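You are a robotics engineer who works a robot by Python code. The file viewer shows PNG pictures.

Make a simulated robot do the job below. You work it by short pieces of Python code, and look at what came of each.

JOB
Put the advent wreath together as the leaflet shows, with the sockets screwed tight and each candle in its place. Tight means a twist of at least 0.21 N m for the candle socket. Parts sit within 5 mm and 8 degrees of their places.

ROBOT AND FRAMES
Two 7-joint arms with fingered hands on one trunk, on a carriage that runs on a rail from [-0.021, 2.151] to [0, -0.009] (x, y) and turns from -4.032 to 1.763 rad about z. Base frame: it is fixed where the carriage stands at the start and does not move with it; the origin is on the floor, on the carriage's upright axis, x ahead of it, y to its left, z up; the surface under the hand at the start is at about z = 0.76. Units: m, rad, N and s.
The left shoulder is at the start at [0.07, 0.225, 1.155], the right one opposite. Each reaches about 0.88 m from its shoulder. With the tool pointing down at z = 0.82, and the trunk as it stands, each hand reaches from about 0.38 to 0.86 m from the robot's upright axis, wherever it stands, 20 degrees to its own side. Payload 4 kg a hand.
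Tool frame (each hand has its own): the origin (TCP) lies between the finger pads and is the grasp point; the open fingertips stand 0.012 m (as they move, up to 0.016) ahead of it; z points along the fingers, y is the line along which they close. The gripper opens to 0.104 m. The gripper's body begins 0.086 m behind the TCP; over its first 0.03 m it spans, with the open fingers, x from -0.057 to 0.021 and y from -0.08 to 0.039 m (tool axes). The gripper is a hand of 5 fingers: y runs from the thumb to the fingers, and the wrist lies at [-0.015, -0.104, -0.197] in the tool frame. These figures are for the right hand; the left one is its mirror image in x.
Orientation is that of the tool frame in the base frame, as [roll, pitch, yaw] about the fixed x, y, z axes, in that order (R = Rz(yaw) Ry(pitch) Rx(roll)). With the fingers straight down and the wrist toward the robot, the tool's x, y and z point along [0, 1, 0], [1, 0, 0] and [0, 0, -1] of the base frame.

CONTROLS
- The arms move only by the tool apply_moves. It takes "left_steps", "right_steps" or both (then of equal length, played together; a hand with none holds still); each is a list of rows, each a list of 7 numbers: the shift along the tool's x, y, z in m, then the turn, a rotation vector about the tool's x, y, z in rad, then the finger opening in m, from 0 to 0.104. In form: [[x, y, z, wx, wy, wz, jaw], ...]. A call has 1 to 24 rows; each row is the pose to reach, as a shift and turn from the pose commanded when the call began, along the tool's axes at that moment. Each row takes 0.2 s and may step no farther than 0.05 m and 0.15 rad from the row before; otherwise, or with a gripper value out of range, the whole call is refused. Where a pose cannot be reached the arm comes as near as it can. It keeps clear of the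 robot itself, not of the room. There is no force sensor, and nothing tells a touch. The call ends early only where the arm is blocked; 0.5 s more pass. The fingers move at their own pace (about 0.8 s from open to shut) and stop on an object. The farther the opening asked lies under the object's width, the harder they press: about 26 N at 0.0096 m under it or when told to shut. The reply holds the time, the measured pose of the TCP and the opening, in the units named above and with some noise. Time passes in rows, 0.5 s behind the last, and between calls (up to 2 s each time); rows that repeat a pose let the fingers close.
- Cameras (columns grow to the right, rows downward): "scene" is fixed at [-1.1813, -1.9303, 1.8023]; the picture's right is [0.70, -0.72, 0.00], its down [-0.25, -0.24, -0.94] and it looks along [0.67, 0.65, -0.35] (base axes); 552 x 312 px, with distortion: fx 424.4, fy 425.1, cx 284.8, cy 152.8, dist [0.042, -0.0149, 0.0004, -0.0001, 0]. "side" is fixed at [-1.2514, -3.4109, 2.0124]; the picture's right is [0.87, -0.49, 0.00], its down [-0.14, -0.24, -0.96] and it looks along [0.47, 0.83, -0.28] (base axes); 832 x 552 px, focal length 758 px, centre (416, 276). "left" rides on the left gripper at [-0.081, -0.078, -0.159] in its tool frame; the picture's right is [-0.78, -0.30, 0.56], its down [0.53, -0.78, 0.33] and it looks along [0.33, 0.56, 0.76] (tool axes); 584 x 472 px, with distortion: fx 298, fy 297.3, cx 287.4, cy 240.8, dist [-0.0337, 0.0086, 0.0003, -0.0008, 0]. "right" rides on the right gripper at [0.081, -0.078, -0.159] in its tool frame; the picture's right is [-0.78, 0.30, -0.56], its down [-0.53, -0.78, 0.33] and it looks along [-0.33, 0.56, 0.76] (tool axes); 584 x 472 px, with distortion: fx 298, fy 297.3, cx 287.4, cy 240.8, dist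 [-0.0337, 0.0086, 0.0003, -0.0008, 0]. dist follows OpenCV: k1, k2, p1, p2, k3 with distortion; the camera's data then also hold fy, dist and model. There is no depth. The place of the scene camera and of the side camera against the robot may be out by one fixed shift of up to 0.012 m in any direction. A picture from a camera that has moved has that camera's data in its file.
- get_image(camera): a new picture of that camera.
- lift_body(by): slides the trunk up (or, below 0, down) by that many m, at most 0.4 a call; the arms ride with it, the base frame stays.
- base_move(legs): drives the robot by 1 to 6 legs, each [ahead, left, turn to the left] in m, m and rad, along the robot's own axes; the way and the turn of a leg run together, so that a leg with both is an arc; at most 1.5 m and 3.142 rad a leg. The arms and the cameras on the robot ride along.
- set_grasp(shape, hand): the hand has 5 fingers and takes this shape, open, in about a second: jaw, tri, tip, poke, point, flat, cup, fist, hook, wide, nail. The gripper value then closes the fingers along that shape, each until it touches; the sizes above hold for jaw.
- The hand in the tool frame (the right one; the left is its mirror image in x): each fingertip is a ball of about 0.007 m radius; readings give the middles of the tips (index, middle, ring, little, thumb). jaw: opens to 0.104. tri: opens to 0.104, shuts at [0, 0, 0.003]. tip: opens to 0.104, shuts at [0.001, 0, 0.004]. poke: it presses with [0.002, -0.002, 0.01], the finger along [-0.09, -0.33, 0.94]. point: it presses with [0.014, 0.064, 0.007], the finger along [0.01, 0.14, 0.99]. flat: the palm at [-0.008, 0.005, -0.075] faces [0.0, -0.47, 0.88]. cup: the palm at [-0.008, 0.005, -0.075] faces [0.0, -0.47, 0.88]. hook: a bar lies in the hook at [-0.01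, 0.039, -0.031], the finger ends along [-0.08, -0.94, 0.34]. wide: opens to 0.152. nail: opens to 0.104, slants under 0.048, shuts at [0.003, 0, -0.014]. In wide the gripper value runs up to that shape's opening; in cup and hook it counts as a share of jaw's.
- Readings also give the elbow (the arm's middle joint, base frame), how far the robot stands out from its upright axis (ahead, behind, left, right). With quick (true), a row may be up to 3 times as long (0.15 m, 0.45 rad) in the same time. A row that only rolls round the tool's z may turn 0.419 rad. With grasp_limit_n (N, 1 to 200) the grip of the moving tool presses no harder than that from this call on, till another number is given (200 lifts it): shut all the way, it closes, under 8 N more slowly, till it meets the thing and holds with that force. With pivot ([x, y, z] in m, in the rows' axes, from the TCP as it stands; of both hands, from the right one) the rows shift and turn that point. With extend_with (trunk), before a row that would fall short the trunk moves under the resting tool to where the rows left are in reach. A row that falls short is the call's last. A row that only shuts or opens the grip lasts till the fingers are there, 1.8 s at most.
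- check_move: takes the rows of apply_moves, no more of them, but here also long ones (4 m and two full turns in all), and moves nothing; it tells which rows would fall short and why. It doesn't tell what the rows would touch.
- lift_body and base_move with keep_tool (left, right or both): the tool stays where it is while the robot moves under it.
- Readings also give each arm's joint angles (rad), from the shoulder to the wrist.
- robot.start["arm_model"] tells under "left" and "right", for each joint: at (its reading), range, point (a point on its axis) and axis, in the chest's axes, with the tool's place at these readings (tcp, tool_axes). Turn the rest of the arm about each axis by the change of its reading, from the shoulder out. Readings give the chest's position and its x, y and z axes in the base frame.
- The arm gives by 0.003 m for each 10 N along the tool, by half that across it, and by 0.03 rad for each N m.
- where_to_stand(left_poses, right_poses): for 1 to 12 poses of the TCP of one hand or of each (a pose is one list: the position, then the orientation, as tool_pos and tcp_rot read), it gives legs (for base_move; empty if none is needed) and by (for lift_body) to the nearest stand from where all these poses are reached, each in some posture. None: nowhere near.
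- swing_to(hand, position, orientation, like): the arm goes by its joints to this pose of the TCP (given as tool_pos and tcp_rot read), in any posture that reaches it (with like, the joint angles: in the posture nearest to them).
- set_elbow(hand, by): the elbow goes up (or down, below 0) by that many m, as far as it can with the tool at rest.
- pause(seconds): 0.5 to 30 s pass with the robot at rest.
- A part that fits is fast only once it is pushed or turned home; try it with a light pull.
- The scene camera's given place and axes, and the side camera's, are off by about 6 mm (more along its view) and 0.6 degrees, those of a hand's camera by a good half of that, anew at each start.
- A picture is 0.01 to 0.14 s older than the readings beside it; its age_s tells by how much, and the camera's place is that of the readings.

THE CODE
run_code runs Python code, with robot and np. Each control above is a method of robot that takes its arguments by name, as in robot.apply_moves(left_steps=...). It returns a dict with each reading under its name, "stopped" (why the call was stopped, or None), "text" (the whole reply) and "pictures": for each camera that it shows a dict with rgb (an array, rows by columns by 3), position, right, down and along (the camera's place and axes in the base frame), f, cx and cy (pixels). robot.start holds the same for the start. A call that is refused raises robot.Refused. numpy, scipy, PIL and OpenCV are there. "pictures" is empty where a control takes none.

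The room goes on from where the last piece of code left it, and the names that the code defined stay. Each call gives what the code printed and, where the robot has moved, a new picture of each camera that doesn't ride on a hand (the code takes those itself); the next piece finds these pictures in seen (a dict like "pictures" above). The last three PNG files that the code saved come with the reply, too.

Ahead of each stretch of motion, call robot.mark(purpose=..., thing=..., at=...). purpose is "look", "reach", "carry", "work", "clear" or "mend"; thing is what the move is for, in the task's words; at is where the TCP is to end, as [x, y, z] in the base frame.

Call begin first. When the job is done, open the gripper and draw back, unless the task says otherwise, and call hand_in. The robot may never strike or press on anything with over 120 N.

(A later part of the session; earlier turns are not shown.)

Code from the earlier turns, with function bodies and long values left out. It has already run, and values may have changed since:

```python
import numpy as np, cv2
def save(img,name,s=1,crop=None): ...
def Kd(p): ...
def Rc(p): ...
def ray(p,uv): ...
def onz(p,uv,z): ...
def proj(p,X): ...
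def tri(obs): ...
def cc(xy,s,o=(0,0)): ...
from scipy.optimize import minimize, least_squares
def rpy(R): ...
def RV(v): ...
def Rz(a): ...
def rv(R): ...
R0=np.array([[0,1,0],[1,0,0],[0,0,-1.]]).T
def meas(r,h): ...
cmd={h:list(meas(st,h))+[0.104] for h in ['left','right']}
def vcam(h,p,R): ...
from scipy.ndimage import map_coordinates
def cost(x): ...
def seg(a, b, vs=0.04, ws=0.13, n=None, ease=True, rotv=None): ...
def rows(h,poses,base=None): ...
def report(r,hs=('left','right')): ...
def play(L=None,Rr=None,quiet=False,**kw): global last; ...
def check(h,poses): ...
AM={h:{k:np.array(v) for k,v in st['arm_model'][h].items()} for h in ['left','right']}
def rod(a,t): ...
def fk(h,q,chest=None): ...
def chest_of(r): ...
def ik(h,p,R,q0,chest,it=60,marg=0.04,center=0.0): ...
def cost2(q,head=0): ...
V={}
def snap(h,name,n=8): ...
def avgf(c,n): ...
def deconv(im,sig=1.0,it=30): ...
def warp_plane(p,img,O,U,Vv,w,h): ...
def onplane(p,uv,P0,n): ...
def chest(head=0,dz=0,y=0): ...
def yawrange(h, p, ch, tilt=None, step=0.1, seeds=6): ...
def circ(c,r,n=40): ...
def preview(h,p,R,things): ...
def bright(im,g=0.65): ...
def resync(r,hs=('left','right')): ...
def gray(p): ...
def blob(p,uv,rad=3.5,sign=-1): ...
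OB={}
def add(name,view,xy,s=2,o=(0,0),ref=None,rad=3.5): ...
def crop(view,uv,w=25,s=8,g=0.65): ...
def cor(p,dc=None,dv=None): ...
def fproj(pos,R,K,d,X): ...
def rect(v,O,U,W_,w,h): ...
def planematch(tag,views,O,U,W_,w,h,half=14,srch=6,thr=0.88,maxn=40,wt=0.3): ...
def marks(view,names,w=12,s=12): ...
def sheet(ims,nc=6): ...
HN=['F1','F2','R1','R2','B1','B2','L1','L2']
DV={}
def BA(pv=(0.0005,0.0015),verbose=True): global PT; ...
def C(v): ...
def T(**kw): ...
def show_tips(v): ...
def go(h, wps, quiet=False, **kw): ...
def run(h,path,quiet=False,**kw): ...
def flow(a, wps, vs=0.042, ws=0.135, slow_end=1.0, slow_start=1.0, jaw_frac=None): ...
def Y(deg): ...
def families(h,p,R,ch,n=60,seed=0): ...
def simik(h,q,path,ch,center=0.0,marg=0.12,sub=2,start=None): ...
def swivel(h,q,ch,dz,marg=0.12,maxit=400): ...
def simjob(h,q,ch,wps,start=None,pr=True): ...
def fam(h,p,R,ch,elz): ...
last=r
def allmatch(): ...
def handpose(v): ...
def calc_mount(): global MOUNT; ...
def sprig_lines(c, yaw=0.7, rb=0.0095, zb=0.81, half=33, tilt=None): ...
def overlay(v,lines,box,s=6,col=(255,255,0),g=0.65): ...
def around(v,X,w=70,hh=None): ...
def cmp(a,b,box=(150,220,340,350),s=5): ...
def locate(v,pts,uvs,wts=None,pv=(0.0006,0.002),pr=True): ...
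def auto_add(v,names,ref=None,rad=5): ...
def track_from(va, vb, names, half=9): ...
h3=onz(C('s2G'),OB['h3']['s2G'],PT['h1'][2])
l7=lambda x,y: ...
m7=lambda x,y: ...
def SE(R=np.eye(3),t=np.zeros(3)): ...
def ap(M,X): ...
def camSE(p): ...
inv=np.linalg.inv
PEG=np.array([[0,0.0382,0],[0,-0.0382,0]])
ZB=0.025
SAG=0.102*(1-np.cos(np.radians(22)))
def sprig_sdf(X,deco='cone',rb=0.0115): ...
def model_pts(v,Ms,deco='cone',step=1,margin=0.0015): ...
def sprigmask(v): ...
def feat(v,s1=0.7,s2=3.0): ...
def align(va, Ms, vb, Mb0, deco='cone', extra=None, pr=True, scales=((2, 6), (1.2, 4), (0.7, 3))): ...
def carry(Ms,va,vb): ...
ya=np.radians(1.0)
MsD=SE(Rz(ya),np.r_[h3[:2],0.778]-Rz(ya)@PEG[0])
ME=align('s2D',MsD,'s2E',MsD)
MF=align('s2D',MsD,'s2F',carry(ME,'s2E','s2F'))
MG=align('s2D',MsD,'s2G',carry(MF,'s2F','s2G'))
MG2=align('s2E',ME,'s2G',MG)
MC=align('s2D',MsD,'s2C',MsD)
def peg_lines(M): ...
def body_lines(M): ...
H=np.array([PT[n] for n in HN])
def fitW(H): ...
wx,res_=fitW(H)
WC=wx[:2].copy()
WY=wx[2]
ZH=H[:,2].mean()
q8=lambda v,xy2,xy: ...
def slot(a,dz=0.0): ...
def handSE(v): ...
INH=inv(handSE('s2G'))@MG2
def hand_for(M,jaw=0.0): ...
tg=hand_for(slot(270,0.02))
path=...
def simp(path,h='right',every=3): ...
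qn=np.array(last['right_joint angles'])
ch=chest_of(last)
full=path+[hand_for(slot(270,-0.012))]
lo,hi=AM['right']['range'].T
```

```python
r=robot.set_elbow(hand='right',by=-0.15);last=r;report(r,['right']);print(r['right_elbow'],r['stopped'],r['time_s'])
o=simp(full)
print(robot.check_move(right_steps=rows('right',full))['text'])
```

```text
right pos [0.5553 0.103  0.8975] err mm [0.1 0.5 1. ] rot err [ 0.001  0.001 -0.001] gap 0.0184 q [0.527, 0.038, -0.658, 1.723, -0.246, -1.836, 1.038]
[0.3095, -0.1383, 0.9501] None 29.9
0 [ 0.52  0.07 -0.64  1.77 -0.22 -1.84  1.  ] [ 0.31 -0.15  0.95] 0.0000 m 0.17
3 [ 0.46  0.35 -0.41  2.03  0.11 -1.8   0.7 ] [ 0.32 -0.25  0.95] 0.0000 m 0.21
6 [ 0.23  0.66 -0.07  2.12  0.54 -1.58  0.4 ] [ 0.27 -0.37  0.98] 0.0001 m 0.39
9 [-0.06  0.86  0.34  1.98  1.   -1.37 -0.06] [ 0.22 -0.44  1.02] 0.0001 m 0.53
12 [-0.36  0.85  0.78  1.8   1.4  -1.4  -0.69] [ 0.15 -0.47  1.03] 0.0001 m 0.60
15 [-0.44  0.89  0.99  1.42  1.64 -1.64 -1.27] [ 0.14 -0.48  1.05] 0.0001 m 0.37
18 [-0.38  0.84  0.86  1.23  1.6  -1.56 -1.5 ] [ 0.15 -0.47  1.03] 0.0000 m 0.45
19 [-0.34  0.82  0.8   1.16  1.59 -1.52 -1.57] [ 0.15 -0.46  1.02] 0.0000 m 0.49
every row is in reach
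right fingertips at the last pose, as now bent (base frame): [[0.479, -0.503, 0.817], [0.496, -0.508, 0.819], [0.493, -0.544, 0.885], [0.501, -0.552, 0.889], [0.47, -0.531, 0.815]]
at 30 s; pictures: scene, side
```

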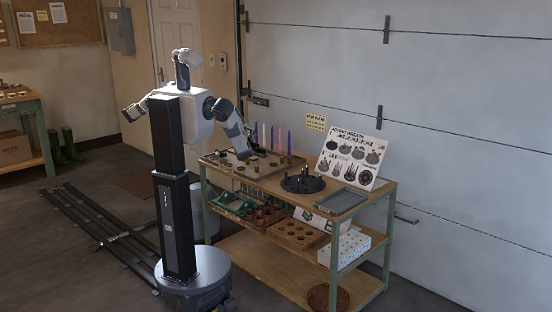

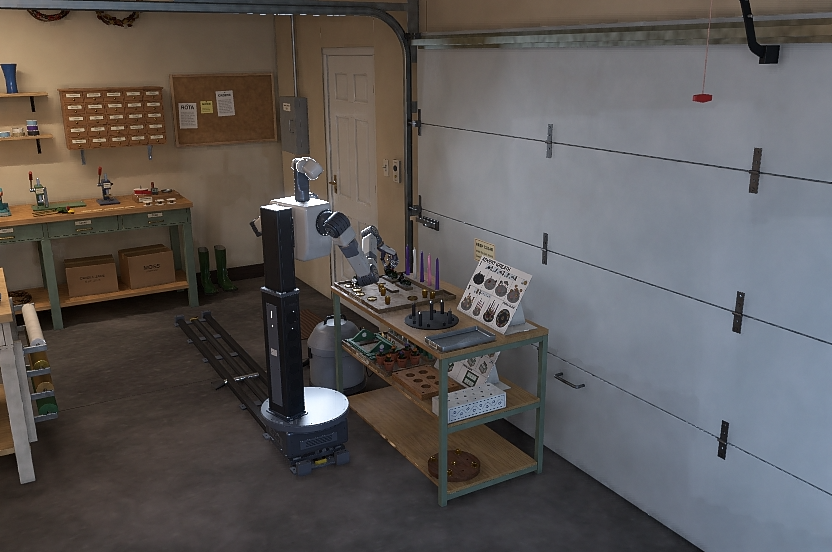

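```python
r=run('right',path)
snap('right','s2H',12)
def wreath_lines():
    L=[circ(PT[n],0.0027,20) for n in HN]
    for a in (135,45,-45,-135):
        c=WC+wx[3]*np.array([np.cos(WY+np.radians(a)),np.sin(WY+np.radians(a))]);L.append(circ([*c,0.842],0.004,20))
    L.append(circ([*WC,0.8644],0.004,20));return L
save(overlay('s2H',wreath_lines()+peg_lines(carry(MG2,'s2G','s2H')),(0,100,400,420),4),'a.png')
```

```text
right pos [ 0.4795 -0.5217  0.8513] err mm [ 0.6 -2.1 -0.1] rot err [ 0.001 -0.    -0.002] gap 0.0184 q [-0.365, 0.838, 0.86, 1.211, 1.59, -1.567, -1.51]
at 34 s; pictures: scene, side, a.png
```

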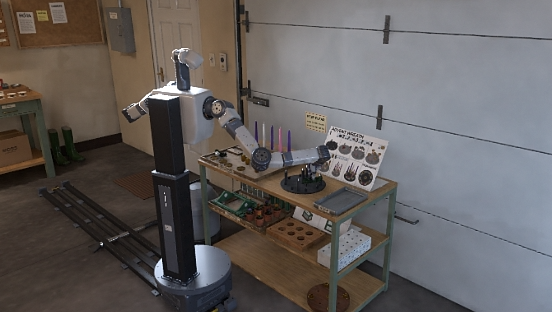

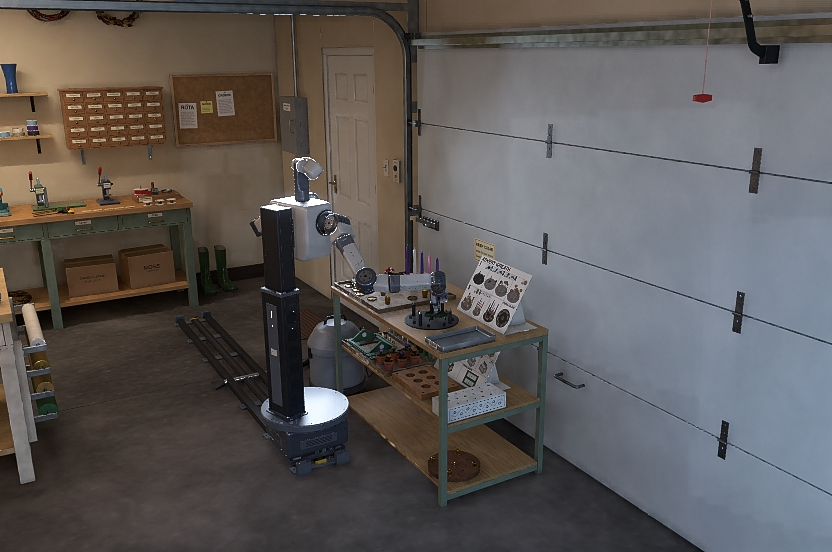

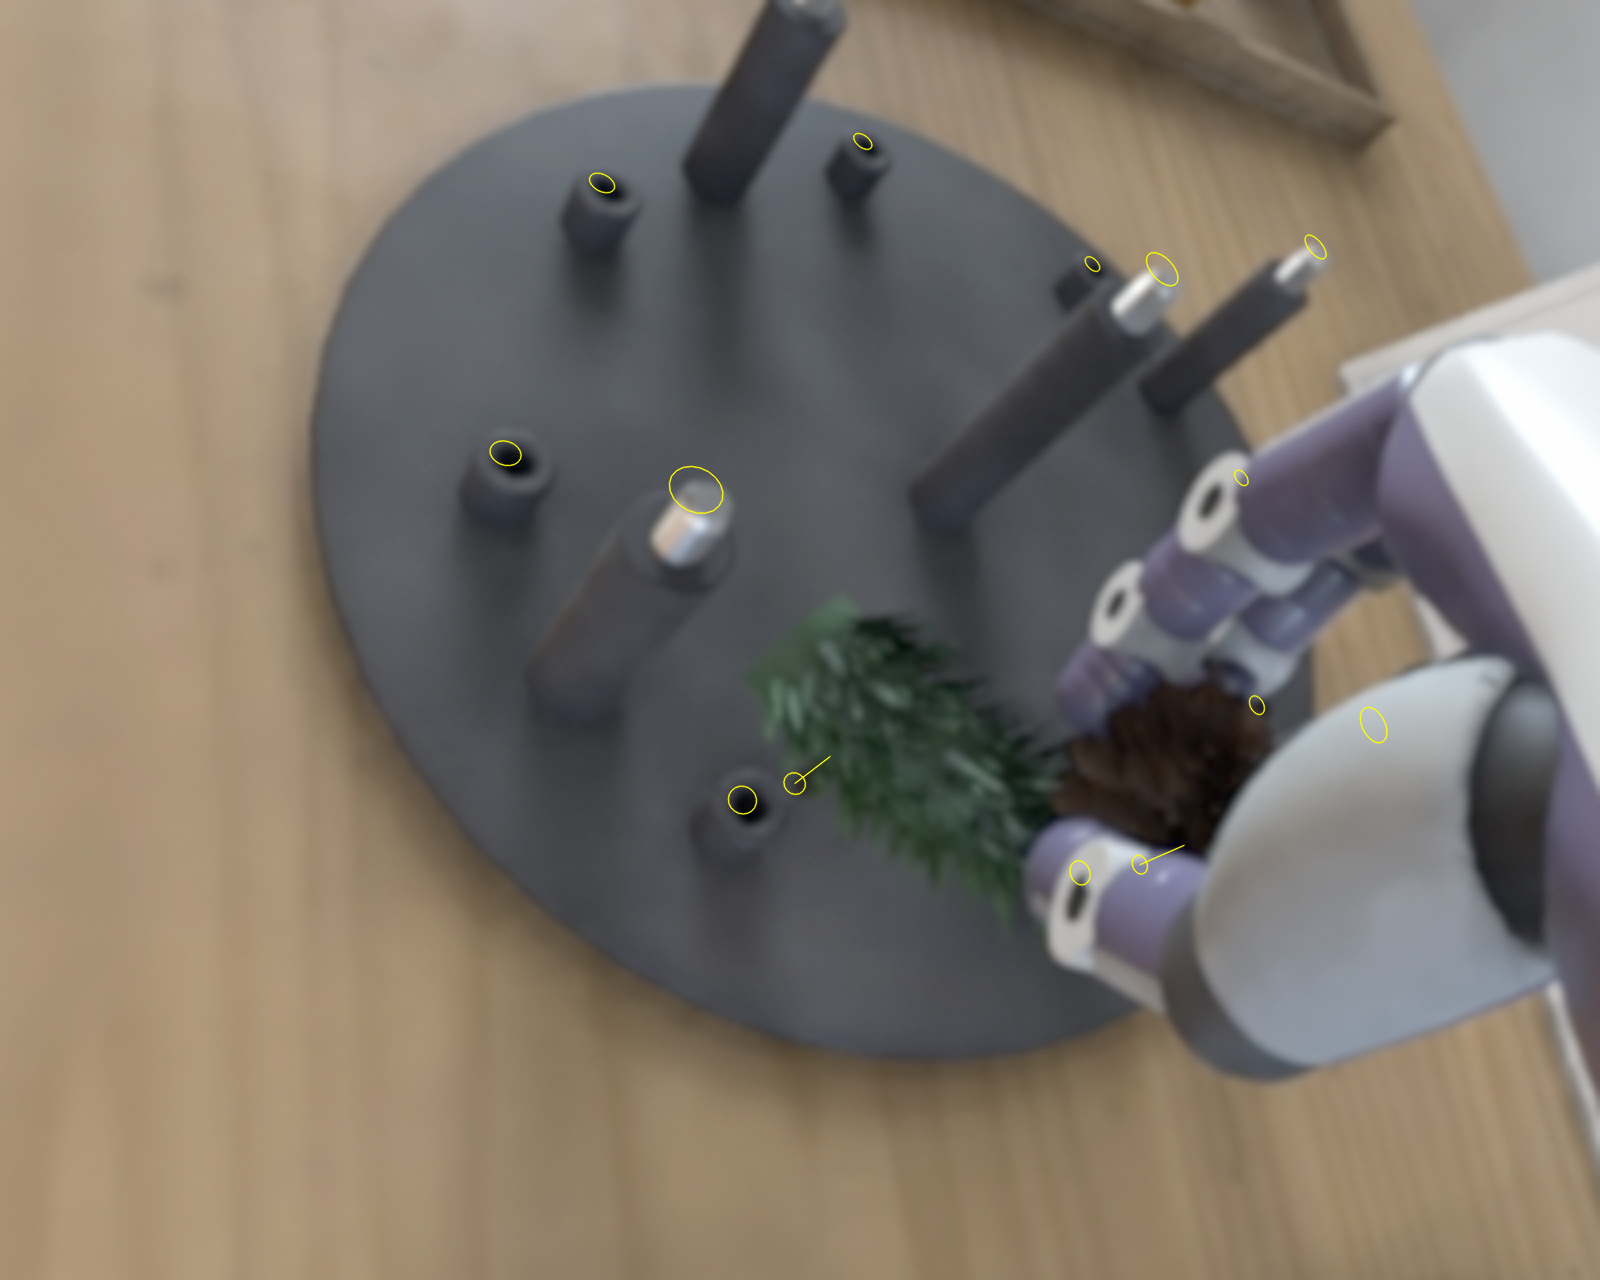

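```python
def hole_uv(v,X,r=0.0028,srch=4.0,sign=-1):
    p=C(v);G=cv2.GaussianBlur(gray(p),(0,0),0.6);u0=proj(p,X)[0]
    inn=np.vstack([proj(p,circ(X,r*k,24)[:-1]) for k in (0.35,0.6,0.8)]);out=np.vstack([proj(p,circ(X,r*k,24)[:-1]) for k in (1.3,1.55)])
    f=lambda d: -sign*(map_coordinates(G,(inn+d).T[::-1],order=1).mean()-map_coordinates(G,(out+d).T[::-1],order=1).mean())
    gs=[np.array([a,b]) for a in np.arange(-srch,srch+.1,1) for b in np.arange(-srch,srch+.1,1)];d=min(gs,key=f)
    o=minimize(f,d,method='Nelder-Mead',options=dict(xatol=0.02,fatol=1e-3,initial_simplex=d+np.array([[0,0],[.5,0],[0,.5]])));return u0+o.x,-o.fun
for v in ['r0','r1','r2']:
    for n in HN:
        if v in OB[n] and not (n=='R2' and v=='r2'):
            u,sc_=hole_uv(v,PT[n],srch=1);OB[n][v]=u
for n in ['F1','F2','R1','L2']:
    u,sc_=hole_uv('s2H',PT[n]);OB[n]['s2H']=u;print(n,u-proj(C('s2H'),PT[n])[0],sc_)
c4=lambda xy:np.array(cc(xy,4,(0,100)))
OB['tC']={'r1':q8('r1',(320,430),(258,83))[1],'r2':q8('r2',(395,838),(305,238))[1],'s2H':c4((1163,281))}
OB['tFL']={'r1':q8('r1',(325,285),(252,105))[1],'r2':q8('r2',(445,625),(288,168))[1],'s2H':c4((1317,254))}
OB['tNL']={'r1':q8('r1',(72,400),(190,82))[1],'r2':q8('r2',(145,788),(202,212))[1]}
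OB['tNR']={'r1':q8('r1',(150*2,317*2),(235,165))[1],'s2H':c4((706,502))}
OB['tFR']={'r1':q8('r1',(485,470),(275,137))[1],'r2':q8('r2',(560,862),(315,235))[1]}
BA();calc_mount()
H=np.array([PT[n] for n in HN]);wx,res_=fitW(H);WC=wx[:2].copy();WY=wx[2];ZH=H[:,2].mean();print(wx,ZH,np.round(res_*1000,2))
for n in ['tC','tFL','tNL','tNR','tFR']: print(n,PT[n])
h3=onz(C('s2G'),OB['h3']['s2G'],PT['h1'][2]);MsD=SE(Rz(ya),np.r_[h3[:2],PT['h1'][2]-0.008]-Rz(ya)@PEG[0])
MG=align('s2D',MsD,'s2G',MG2);MH=align('s2G',MG,'s2H',carry(MG,'s2G','s2H'))
for M in (carry(MG,'s2G','s2H'),MH): print((ap(M,PEG)-ap(slot(270),PEG))*1000,np.degrees(rv(M[:3,:3]@slot(270)[:3,:3].T)))
save(overlay('s2H',wreath_lines()+peg_lines(MH)+body_lines(MH),(100,200,330,360),8,g=0.45),'a.png')
```

```text
F1 [1.7921 1.8713] 29.17656707763672
F2 [2.3509 2.4599] 29.759925842285156
R1 [1.8202 2.0395] 23.95485496520996
L2 [1.2035 1.4682] 22.27376937866211
DC [-2.0938  4.5856  4.6273  0.1828 -0.3732 -0.6203] [ 2.2825 -0.6357  0.2657  1.879   3.103   2.6655]
sd [1.18 1.06 1.34 1.64 1.87 1.48 1.04 0.84 1.17 1.35 1.09 1.01]
l0 27 med 0.04 dv [ 0.08  0.    0.48 -0.08  0.71  0.8 ] [('w4', [-1.0, 0.0]), ('sBR', [-0.4, -1.0])]
l1 12 med 0.16 dv [-0.24  0.28 -0.31 -0.52 -1.12 -1.01] []
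l2 5 med 0.19 dv [ 0.11 -0.15 -0.05  0.63  0.36  0.13] [('e2', [-2.1, 0.3])]
leaf 60 med 0.02 dv [ 0.22 -0.15  0.11  1.25  0.52 -0.43] []
r0 23 med 0.11 dv [-0.31 -0.39  0.05  1.88 -1.66  1.12] []
r1 63 med 0.03 dv [ 0.08  0.27  0.5  -0.93  0.72 -0.41] []
r2 17 med 0.2 dv [ 0.03  0.49 -0.13 -2.22 -0.56 -0.41] []
r3 33 med 0.04 dv [ 0.2   0.21 -0.28 -0.19  0.27 -0.4 ] [('e1', [0.9, -1.2]), ('e2', [0.8, -0.8]), ('e3', [-1.1, 0.5])]
r4 32 med 0.06 dv [-0.19  0.19 -0.2   0.18  1.09 -0.23] [('e3', [-1.1, 0.0])]
s2A 6 med 0.21 dv [ 0.16 -0.22 -0.15  0.53  0.55  0.44] []
s2C 8 med 0.27 dv [ 0.24 -0.11  0.01  0.47  0.68  0.17] []
s2D 6 med 0.2 dv [ 0.07 -0.48  0.25  0.59 -0.03  0.55] []
s2E 6 med 0.37 dv [-0.52  0.56 -0.95 -0.66 -0.83  0.21] []
s2F 6 med 0.27 dv [ 0.24 -0.81  0.48  1.23  0.26  0.45] []
s2G 7 med 0.31 dv [ 0.11  0.73  0.51 -1.87  0.1  -0.84] []
s2H 7 med 0.11 dv [-0.26 -0.29 -0.2   0.01 -0.7   0.15] []
[ 0.513  -0.4216 -0.2892  0.1023 -0.0005] 0.7808679679149035 [-0.28 -0.04  0.21 -0.05  0.05  0.08  0.09 -0.06 -0.05  0.11  0.13  0.13 -0.2   0.09 -0.16 -0.04]
tC [ 0.5125 -0.422   0.8626]
tFL [ 0.6022 -0.3731  0.8406]
tNL [ 0.4645 -0.3319  0.842 ]
tNR [ 0.4228 -0.471   0.8417]
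tFR [ 0.5614 -0.5114  0.8386]
align s2D s2G n 4965 ncc 0.66 d mm [ 1.12 -0.13 -0.54] deg [ 0.04  0.42 -0.33] peg sd mm [0.26 0.28 0.46 0.57 0.32 0.87]
align s2G s2H n 4643 ncc 0.33 d mm [-2.46  0.12  3.81] deg [-1.58 -5.24 -3.84] peg sd mm [0.56 0.48 0.87 0.56 1.13 1.56]
[[ 0.0021 -1.7539 19.7946]
 [-0.2439 -2.5635 19.6196]] [-0.4245  0.2661 -0.634 ]
[[ 1.9944  1.1222 22.7992]
 [ 0.0246 -4.591  24.5331]] [ 4.1249 -2.7807 -4.4765]
at 34 s; pictures: a.png
```

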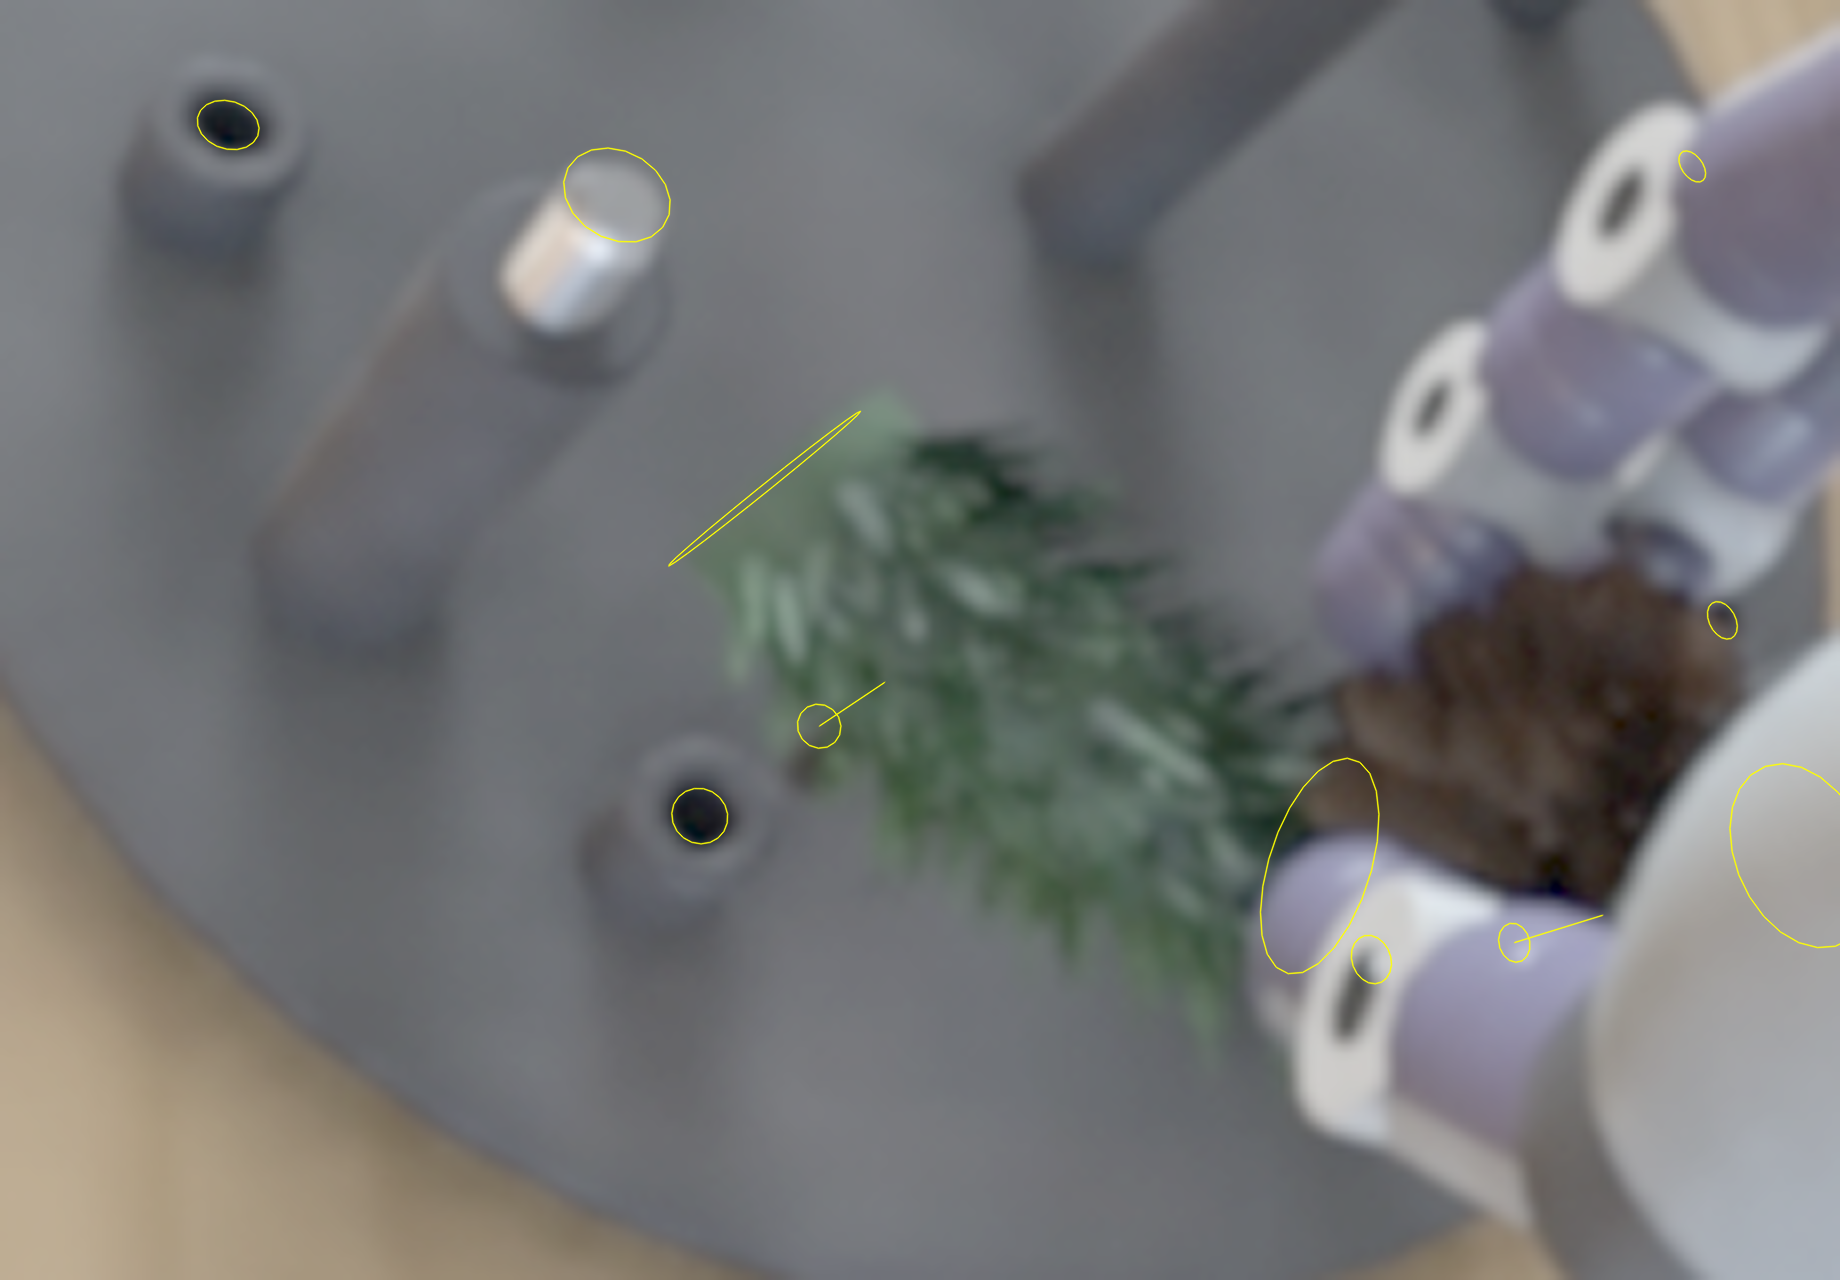

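```python
def greenness(v):
    im=V[v]['rgb'].astype(np.float32)+6;return np.log(im[...,1])-0.7*np.log(im[...,0])-0.3*np.log(im[...,2])
box=(170,235,330,335)
def cr(a,s=6): return cv2.resize(a[box[1]:box[3],box[0]:box[2]],None,fx=s,fy=s,interpolation=cv2.INTER_CUBIC)
A=np.clip(greenness('s2G')*500+80,0,255).astype(np.uint8);B=np.clip(greenness('s2H')*500+80,0,255).astype(np.uint8)
save(np.vstack([np.hstack([cr(bright(V['s2G']['rgb'],.5)),cr(bright(V['s2H']['rgb'],.45))]),np.hstack([cr(np.dstack([A,B,B])),cr(np.dstack([B]*3))])]),'a.png')
print(last['right_fingertips'])
```

```text
[[0.0079, 0.0129, 0.0037], [-0.0101, 0.0176, 0.0032], [-0.0253, -0.0035, -0.0664], [-0.0376, -0.0063, -0.0708], [0.0009, -0.0156, 0.0023]]
at 34 s; pictures: a.png
```

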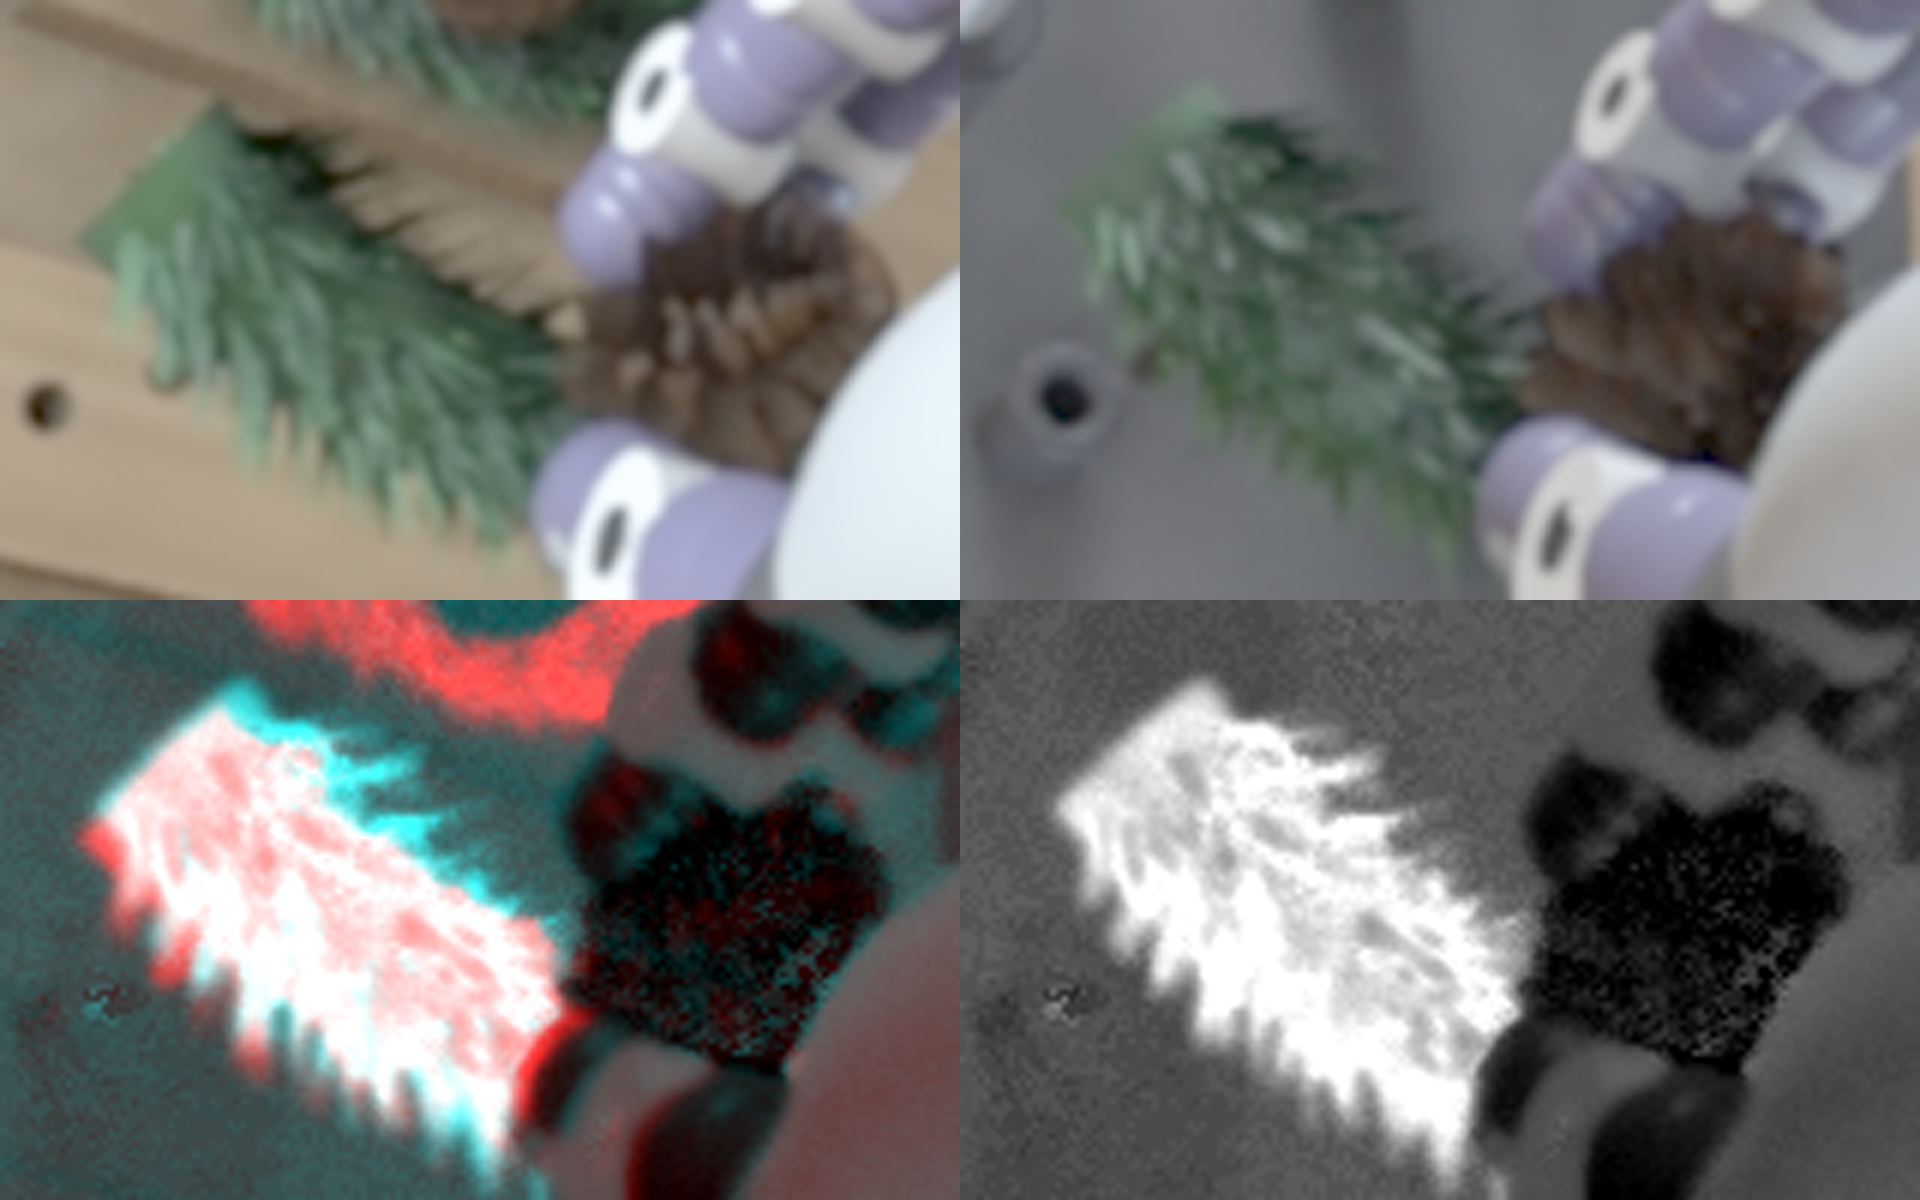

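```python
def gfeat(v,s):
    im=cv2.GaussianBlur(V[v]['rgb'].astype(np.float32),(0,0),0.6)+4
    g_=np.log(im[...,1])-0.7*np.log(im[...,0])-0.3*np.log(im[...,2])
    return g_
def alpha_green(v,s=0.6):
    g_=gfeat(v,s);m=(g_>0.08).astype(np.uint8)
    bgm=(cv2.dilate(m,np.ones((5,5),np.uint8))==0).astype(np.float32);fgm=cv2.erode(m,np.ones((3,3),np.uint8)).astype(np.float32)
    im=V[v]['rgb'].astype(np.float32)
    bl=lambda a,w,sg:cv2.GaussianBlur(a*w[...,None],(0,0),sg)/(cv2.GaussianBlur(w,(0,0),sg)[...,None]+1e-6)
    Bg=bl(im,bgm,4);gb=Bg[...,1]-0.7*Bg[...,0]-0.3*Bg[...,2]
    lin=im[...,1]-0.7*im[...,0]-0.3*im[...,2]
    # background share b and green share from two channels (greenness, brightness)
    Lb=Bg.mean(2);L=im.mean(2);kf=0.27
    b=(lin-kf*L)/(gb-kf*Lb-1e-6)
    a=np.clip(1-b,0,1)*(cv2.dilate(m,np.ones((9,9),np.uint8))>0)
    return cv2.GaussianBlur(a.astype(np.float32),(0,0),s)
A=alpha_green('s2G');B=alpha_green('s2H')
u8=lambda a:np.clip(a*255,0,255).astype(np.uint8)
box=(170,235,290,335)
save(np.hstack([cr(u8(A),8),cr(u8(B),8)]),'a.png')
box=(250,255,330,320)
save(np.hstack([cr(bright(V[v]['rgb'],g_),8) for v,g_ in (('s2E',.5),('s2G',.5),('s2H',.4))]),'b.png')
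```

```text
at 34 s; pictures: a.png, b.png
```

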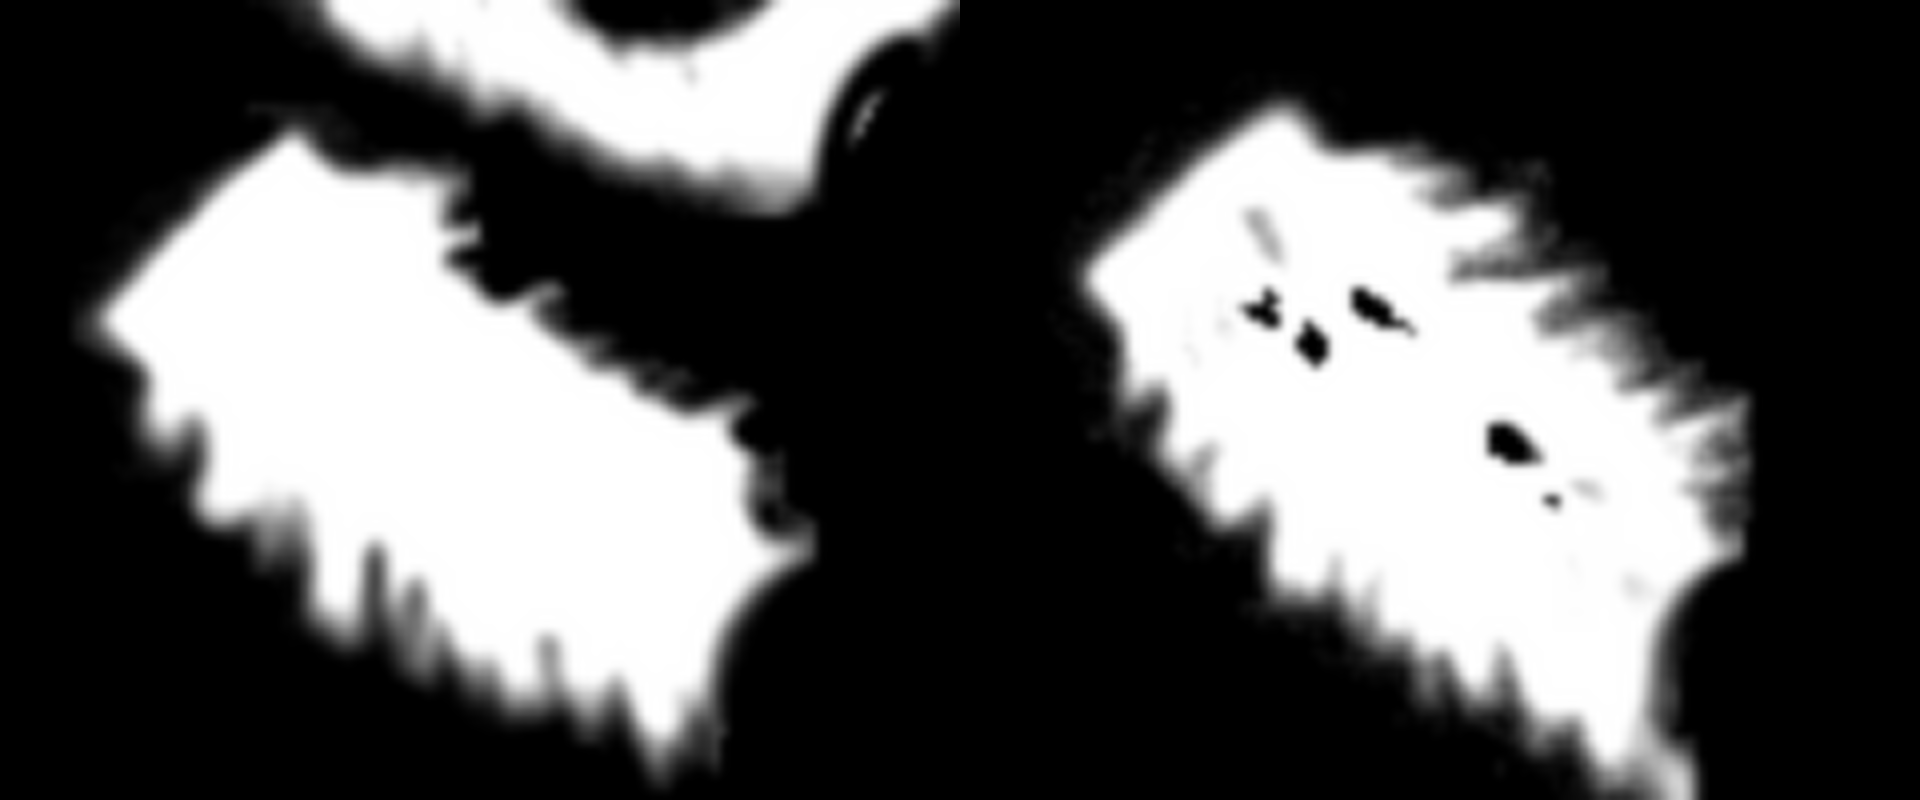

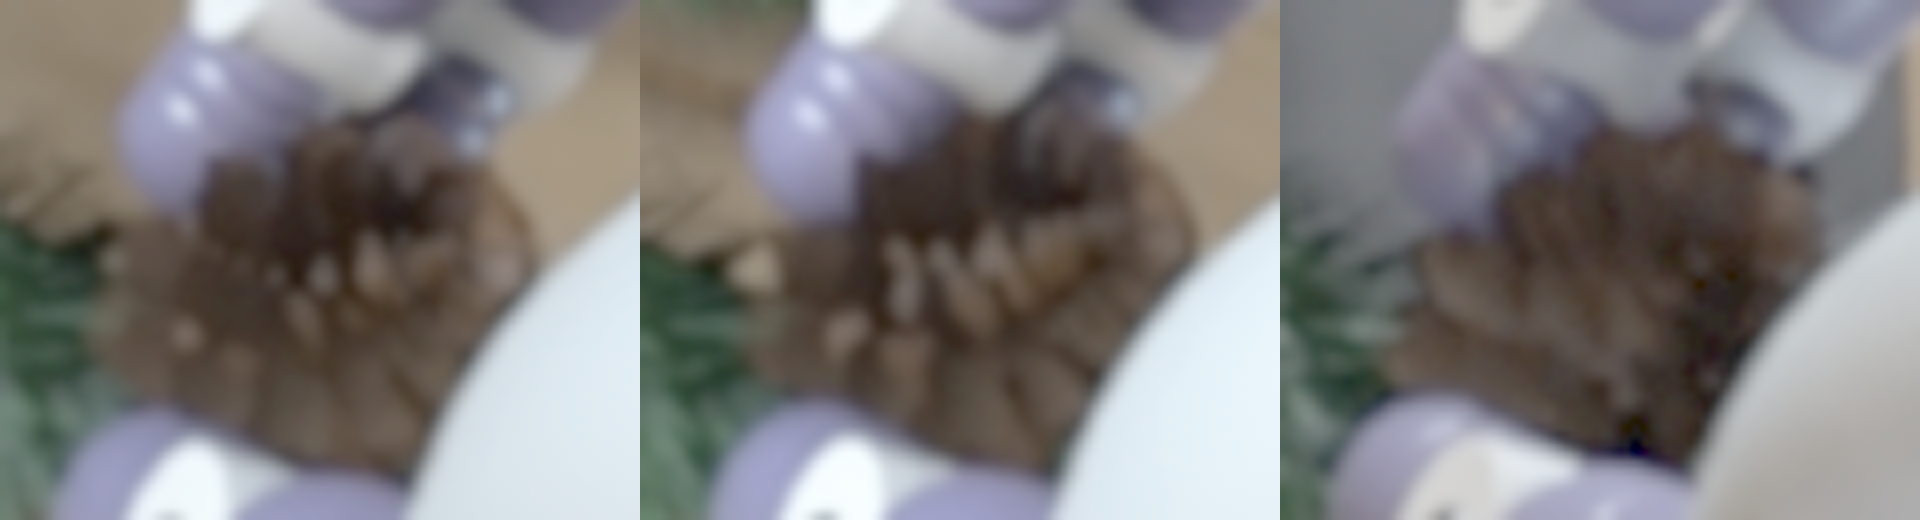

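```python
def backproj(v,Ms,uvs,deco='cone',rb=0.0095):
    p=C(v);out=[]
    for uv in uvs:
        o,d=ray(p,uv);ts=np.linspace(0.1,0.4,3001);X=ap(inv(Ms),o+ts[:,None]*d);sd=sprig_sdf(X,deco,rb)
        out.append(X[np.argmin(sd)])
    return np.array(out)
c8=lambda x,y:cc((x,y),8,(170,235));k8=lambda x,y:cc((x,y),8,(250,255))
G_=[c8(295,127),c8(92,322),c8(148,378),c8(548,637),c8(660,775),c8(415,580),c8(350,172),k8(553,235),k8(225,170),k8(105,345),k8(515,160)]
H_=[c8(325,98),c8(120,272),c8(163,335),c8(543,650),c8(655,790),c8(413,585),c8(378,152),k8(540,240),k8(228,178),k8(105,355),k8(520,178)]
sg=np.array([.4,.4,.7,1,1.2,1,.8,.8,.8,1,1])
Xs=backproj('s2G',MG,G_);Xs[:2]=backproj('s2G',MG,G_[:2])
def fitpts(v,M0,Xs,uvs,sg,gp,st=0.0008,sr=0.1):
    p=C(v)
    pose=lambda x:M0@SE(np.eye(3),gp+x[:3])@SE(RV(x[3:]))@SE(np.eye(3),-gp)
    f=lambda x:np.r_[((proj(p,ap(pose(x),Xs))-np.array(uvs))/sg[:,None]).ravel(),x[:3]/st,x[3:]/sr]
    o=least_squares(f,np.zeros(6),x_scale=[1e-3]*3+[1e-2]*3,loss='soft_l1');x=o.x;M=pose(x);cov=inv(o.jac.T@o.jac)
    Jp=np.array([(ap(pose(x+1e-6*e),PEG)-ap(M,PEG)).ravel()/1e-6 for e in np.eye(6)]).T
    print('d',np.round(x[:3]*1e3,2),np.round(np.degrees(x[3:]),2),'res',np.round(proj(p,ap(M,Xs))-np.array(uvs),1).tolist(),'sd',np.round(np.sqrt(np.diag(Jp@cov@Jp.T))*1e3,2));return M
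gp=np.array([-SAG,0,0.046])
MH=fitpts('s2H',carry(MG,'s2G','s2H'),Xs,H_,sg,gp)
print((ap(MH,PEG)-ap(slot(270),PEG))*1000,np.degrees(rv(MH[:3,:3]@slot(270)[:3,:3].T)))
# silhouette based fit
def silfit(va,Ma,vb,M0,gp,deco='cone',st=0.0008,extra=None,ymin=0.012):
    uv,X=model_pts(va,Ma,deco,margin=0.006);A=alpha_green(va,1.0);B=alpha_green(vb,1.0)
    A=np.maximum(A,cv2.morphologyEx(A,cv2.MORPH_OPEN,np.ones((1,1))));
    sdv=sprig_sdf(X,deco,0.0095);X=backproj(va,Ma,uv[::1],deco) 
    sdv=sprig_sdf(X,deco,0.0095);ok=(X[:,1]>ymin)&(X[:,2]<0.04)&(sdv>-0.003)&sprigmask(va)[uv[:,1].astype(int),uv[:,0].astype(int)]
    uv,X=uv[ok],X[ok];a=A[uv[:,1].astype(int),uv[:,0].astype(int)];p=C(vb)
    pose=lambda x:M0@SE(np.eye(3),gp+x[:3])@SE(RV(x[3:]))@SE(np.eye(3),-gp)
    def f(x):
        u=proj(p,ap(pose(x),X));return np.r_[(map_coordinates(B,u.T[::-1],order=1)-a)/0.8,x[:3]/st,x[3:]/0.1,extra(pose(x)) if extra else []]
    o=least_squares(f,np.zeros(6),x_scale=[1e-3]*3+[1e-2]*3);print('sil',len(X),np.round(o.x[:3]*1e3,2),np.round(np.degrees(o.x[3:]),2),np.std(o.fun[:len(X)]));return pose(o.x)
ex=lambda M:((proj(C('s2H'),ap(M,Xs[7:]))-np.array(H_[7:]))/0.9).ravel()
MH2=silfit('s2G',MG,'s2H',carry(MG,'s2G','s2H'),gp,extra=ex)
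print((ap(MH2,PEG)-ap(slot(270),PEG))*1000,np.degrees(rv(MH2[:3,:3]@slot(270)[:3,:3].T)))
save(np.hstack([overlay(v,peg_lines(M)+body_lines(M),(175,240,235,320),14,g=0.45) for v,M in (('s2G',MG),('s2H',MH))]),'a.png')
```

```text
d [-0.68  0.22 -0.23] [-0.64  1.3  -6.33] res [[0.5, 0.4], [-0.5, 0.3], [0.3, -0.1], [-0.4, -2.6], [-1.6, -1.2], [-0.2, -3.3], [0.1, -0.4], [1.1, 0.8], [0.1, -1.0], [0.4, 0.4], [-0.7, -1.1]] sd [0.95 0.63 0.76 0.96 1.5  1.24]
[[ 1.9485  0.1611 18.9142]
 [-1.2316 -8.5407 19.7584]] [-1.8705  0.0082 -6.9616]
sil 3428 [-0.78  0.22  0.32] [-0.81 -0.04 -5.15] 0.19329870074197134
[[ 1.9676  0.3766 19.5668]
 [-0.6057 -6.888  20.521 ]] [-0.6353 -0.5348 -5.785 ]
at 34 s; pictures: a.png
```

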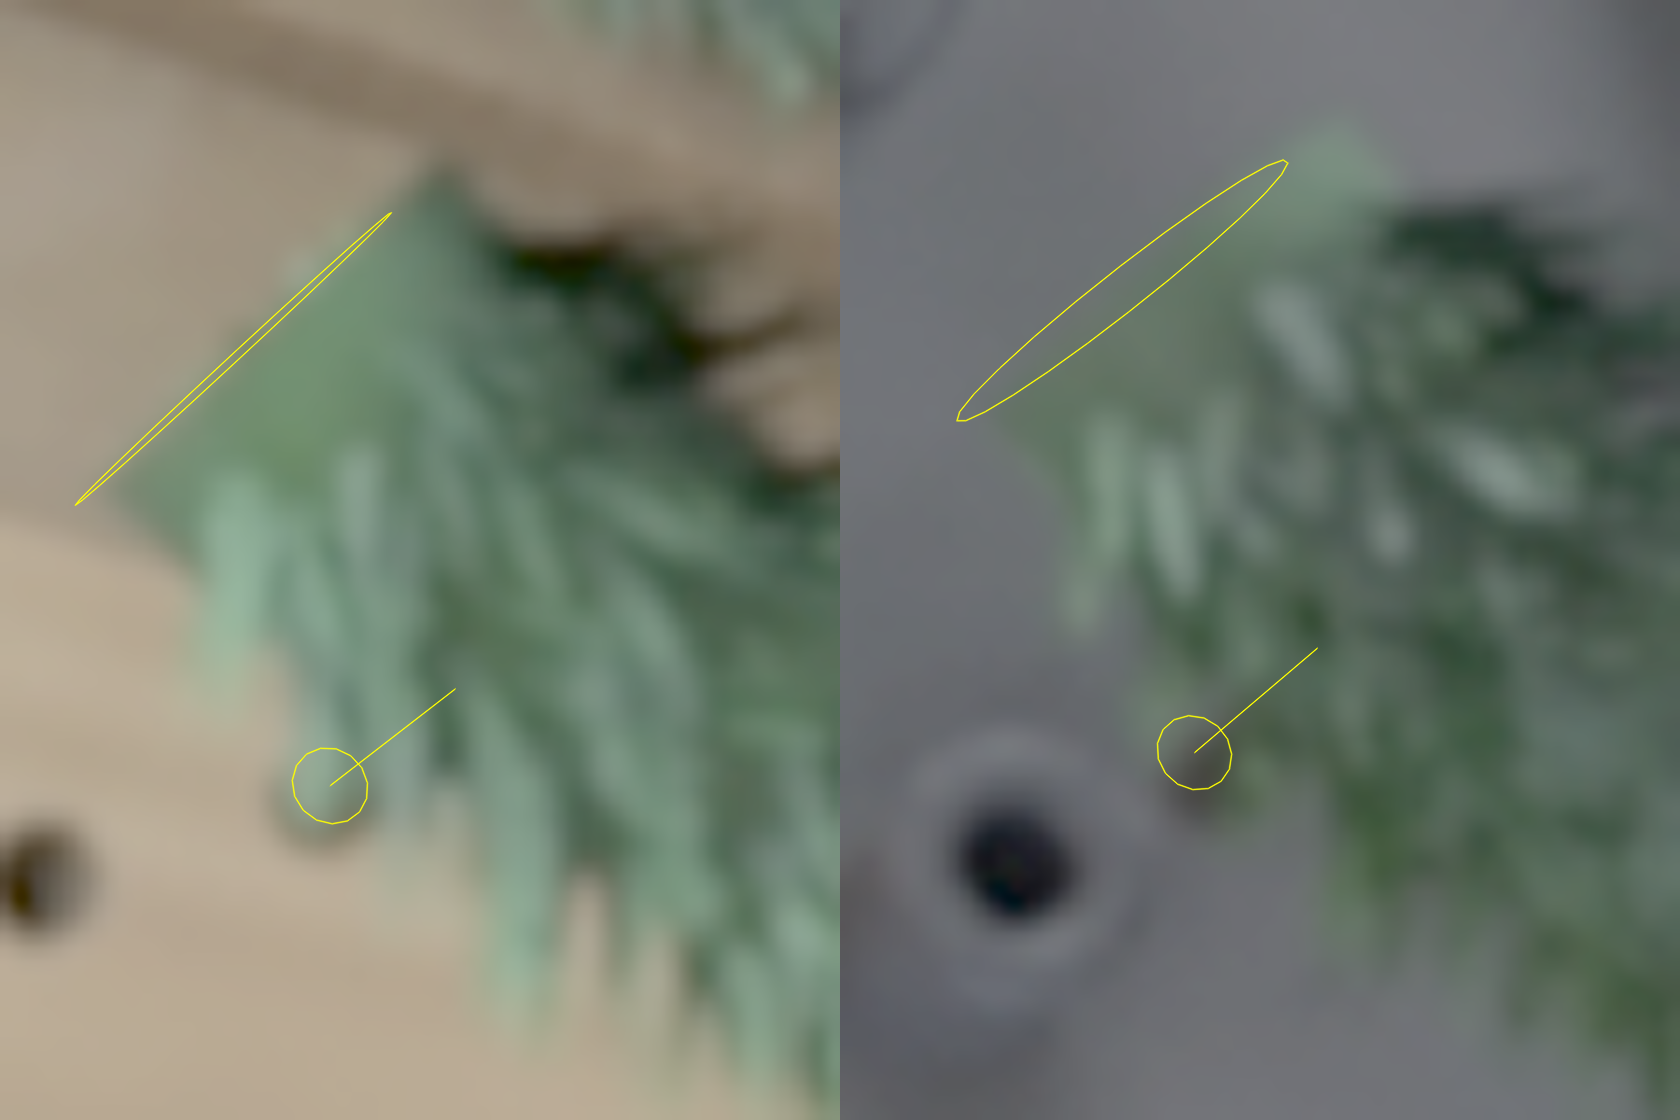

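```python
def servo(Mnow,Mdes,v,jaw=None,h='right'):
    # command that moves the held part from Mnow (seen in view v) to Mdes, as a displacement of the commanded pose
    D=Mdes@inv(Mnow);Hn=handSE(v);Hd=D@Hn
    return [cmd[h][0]+Hd[:3,3]-Hn[:3,3],D[:3,:3]@cmd[h][1],cmd[h][2] if jaw is None else jaw]
def pegfix(v,M,uv,frac=0.5,i=0):
    X=ap(M,PEG[i]);Xo=onz(C(v),uv,X[2]);return SE(np.eye(3),frac*(Xo-X))@M
MH3=pegfix('s2H',MH2,cc((1198-840,775),14,(175,240)))
print((ap(MH3,PEG)-ap(slot(270),PEG))*1000)
tg=servo(MH3,slot(270,0.005),'s2H')
r=play(Rr=seg(cmd['right'],tg,n=4))
def locw(v,names,pr=True):
    DV.pop(v,None);pts=[];uvs=[]
    for n in names:
        u,sc_=hole_uv(v,PT[n]);pts.append(PT[n]);uvs.append(u)
    locate(v,pts,uvs,[0.2]*len(pts),pv=(0.001,0.003),pr=pr)
snap('right','s2I',12);locw('s2I',['F1','F2','L2'])
MI=align('s2H',MH3,'s2I',carry(MH3,'s2H','s2I'));print(r['right_fingertips'])
print((ap(MI,PEG)-ap(slot(270),PEG))*1000,np.degrees(rv(MI[:3,:3]@slot(270)[:3,:3].T)))
save(np.hstack([overlay('s2I',L,(170,240,240,320),12,g=0.45) for L in ([],wreath_lines()+peg_lines(MI))]),'a.png')
```

```text
[[ 1.8253 -0.4347 19.5668]
 [-0.748  -7.6994 20.521 ]]
right pos [ 0.4817 -0.5163  0.8382] err mm [2.2 0.3 1.9] rot err [-0.006 -0.002 -0.   ] gap 0.0187 q [-0.309, 0.867, 0.782, 1.124, 1.602, -1.611, -1.616]
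s2I dv [ 0.17  0.06  0.8  -2.03  0.05  0.04] res [[0.02, 0.01], [0.02, -0.04], [-0.05, 0.06]]
align s2H s2I n 5376 ncc 0.73 d mm [ 0.51 -0.38 -0.91] deg [1.33 0.19 1.36] peg sd mm [0.26 0.21 0.36 0.25 0.47 0.62]
[[0.0075, 0.0126, 0.0031], [-0.0101, 0.0176, 0.0032], [-0.0253, -0.0035, -0.0664], [-0.0376, -0.0063, -0.0708], [-0.0001, -0.0148, 0.0021]]
[[0.0905 1.1693 6.4928]
 [0.5724 2.8985 5.2457]] [-0.1761  1.0227  1.35  ]
at 35 s; pictures: scene, side, a.png
```

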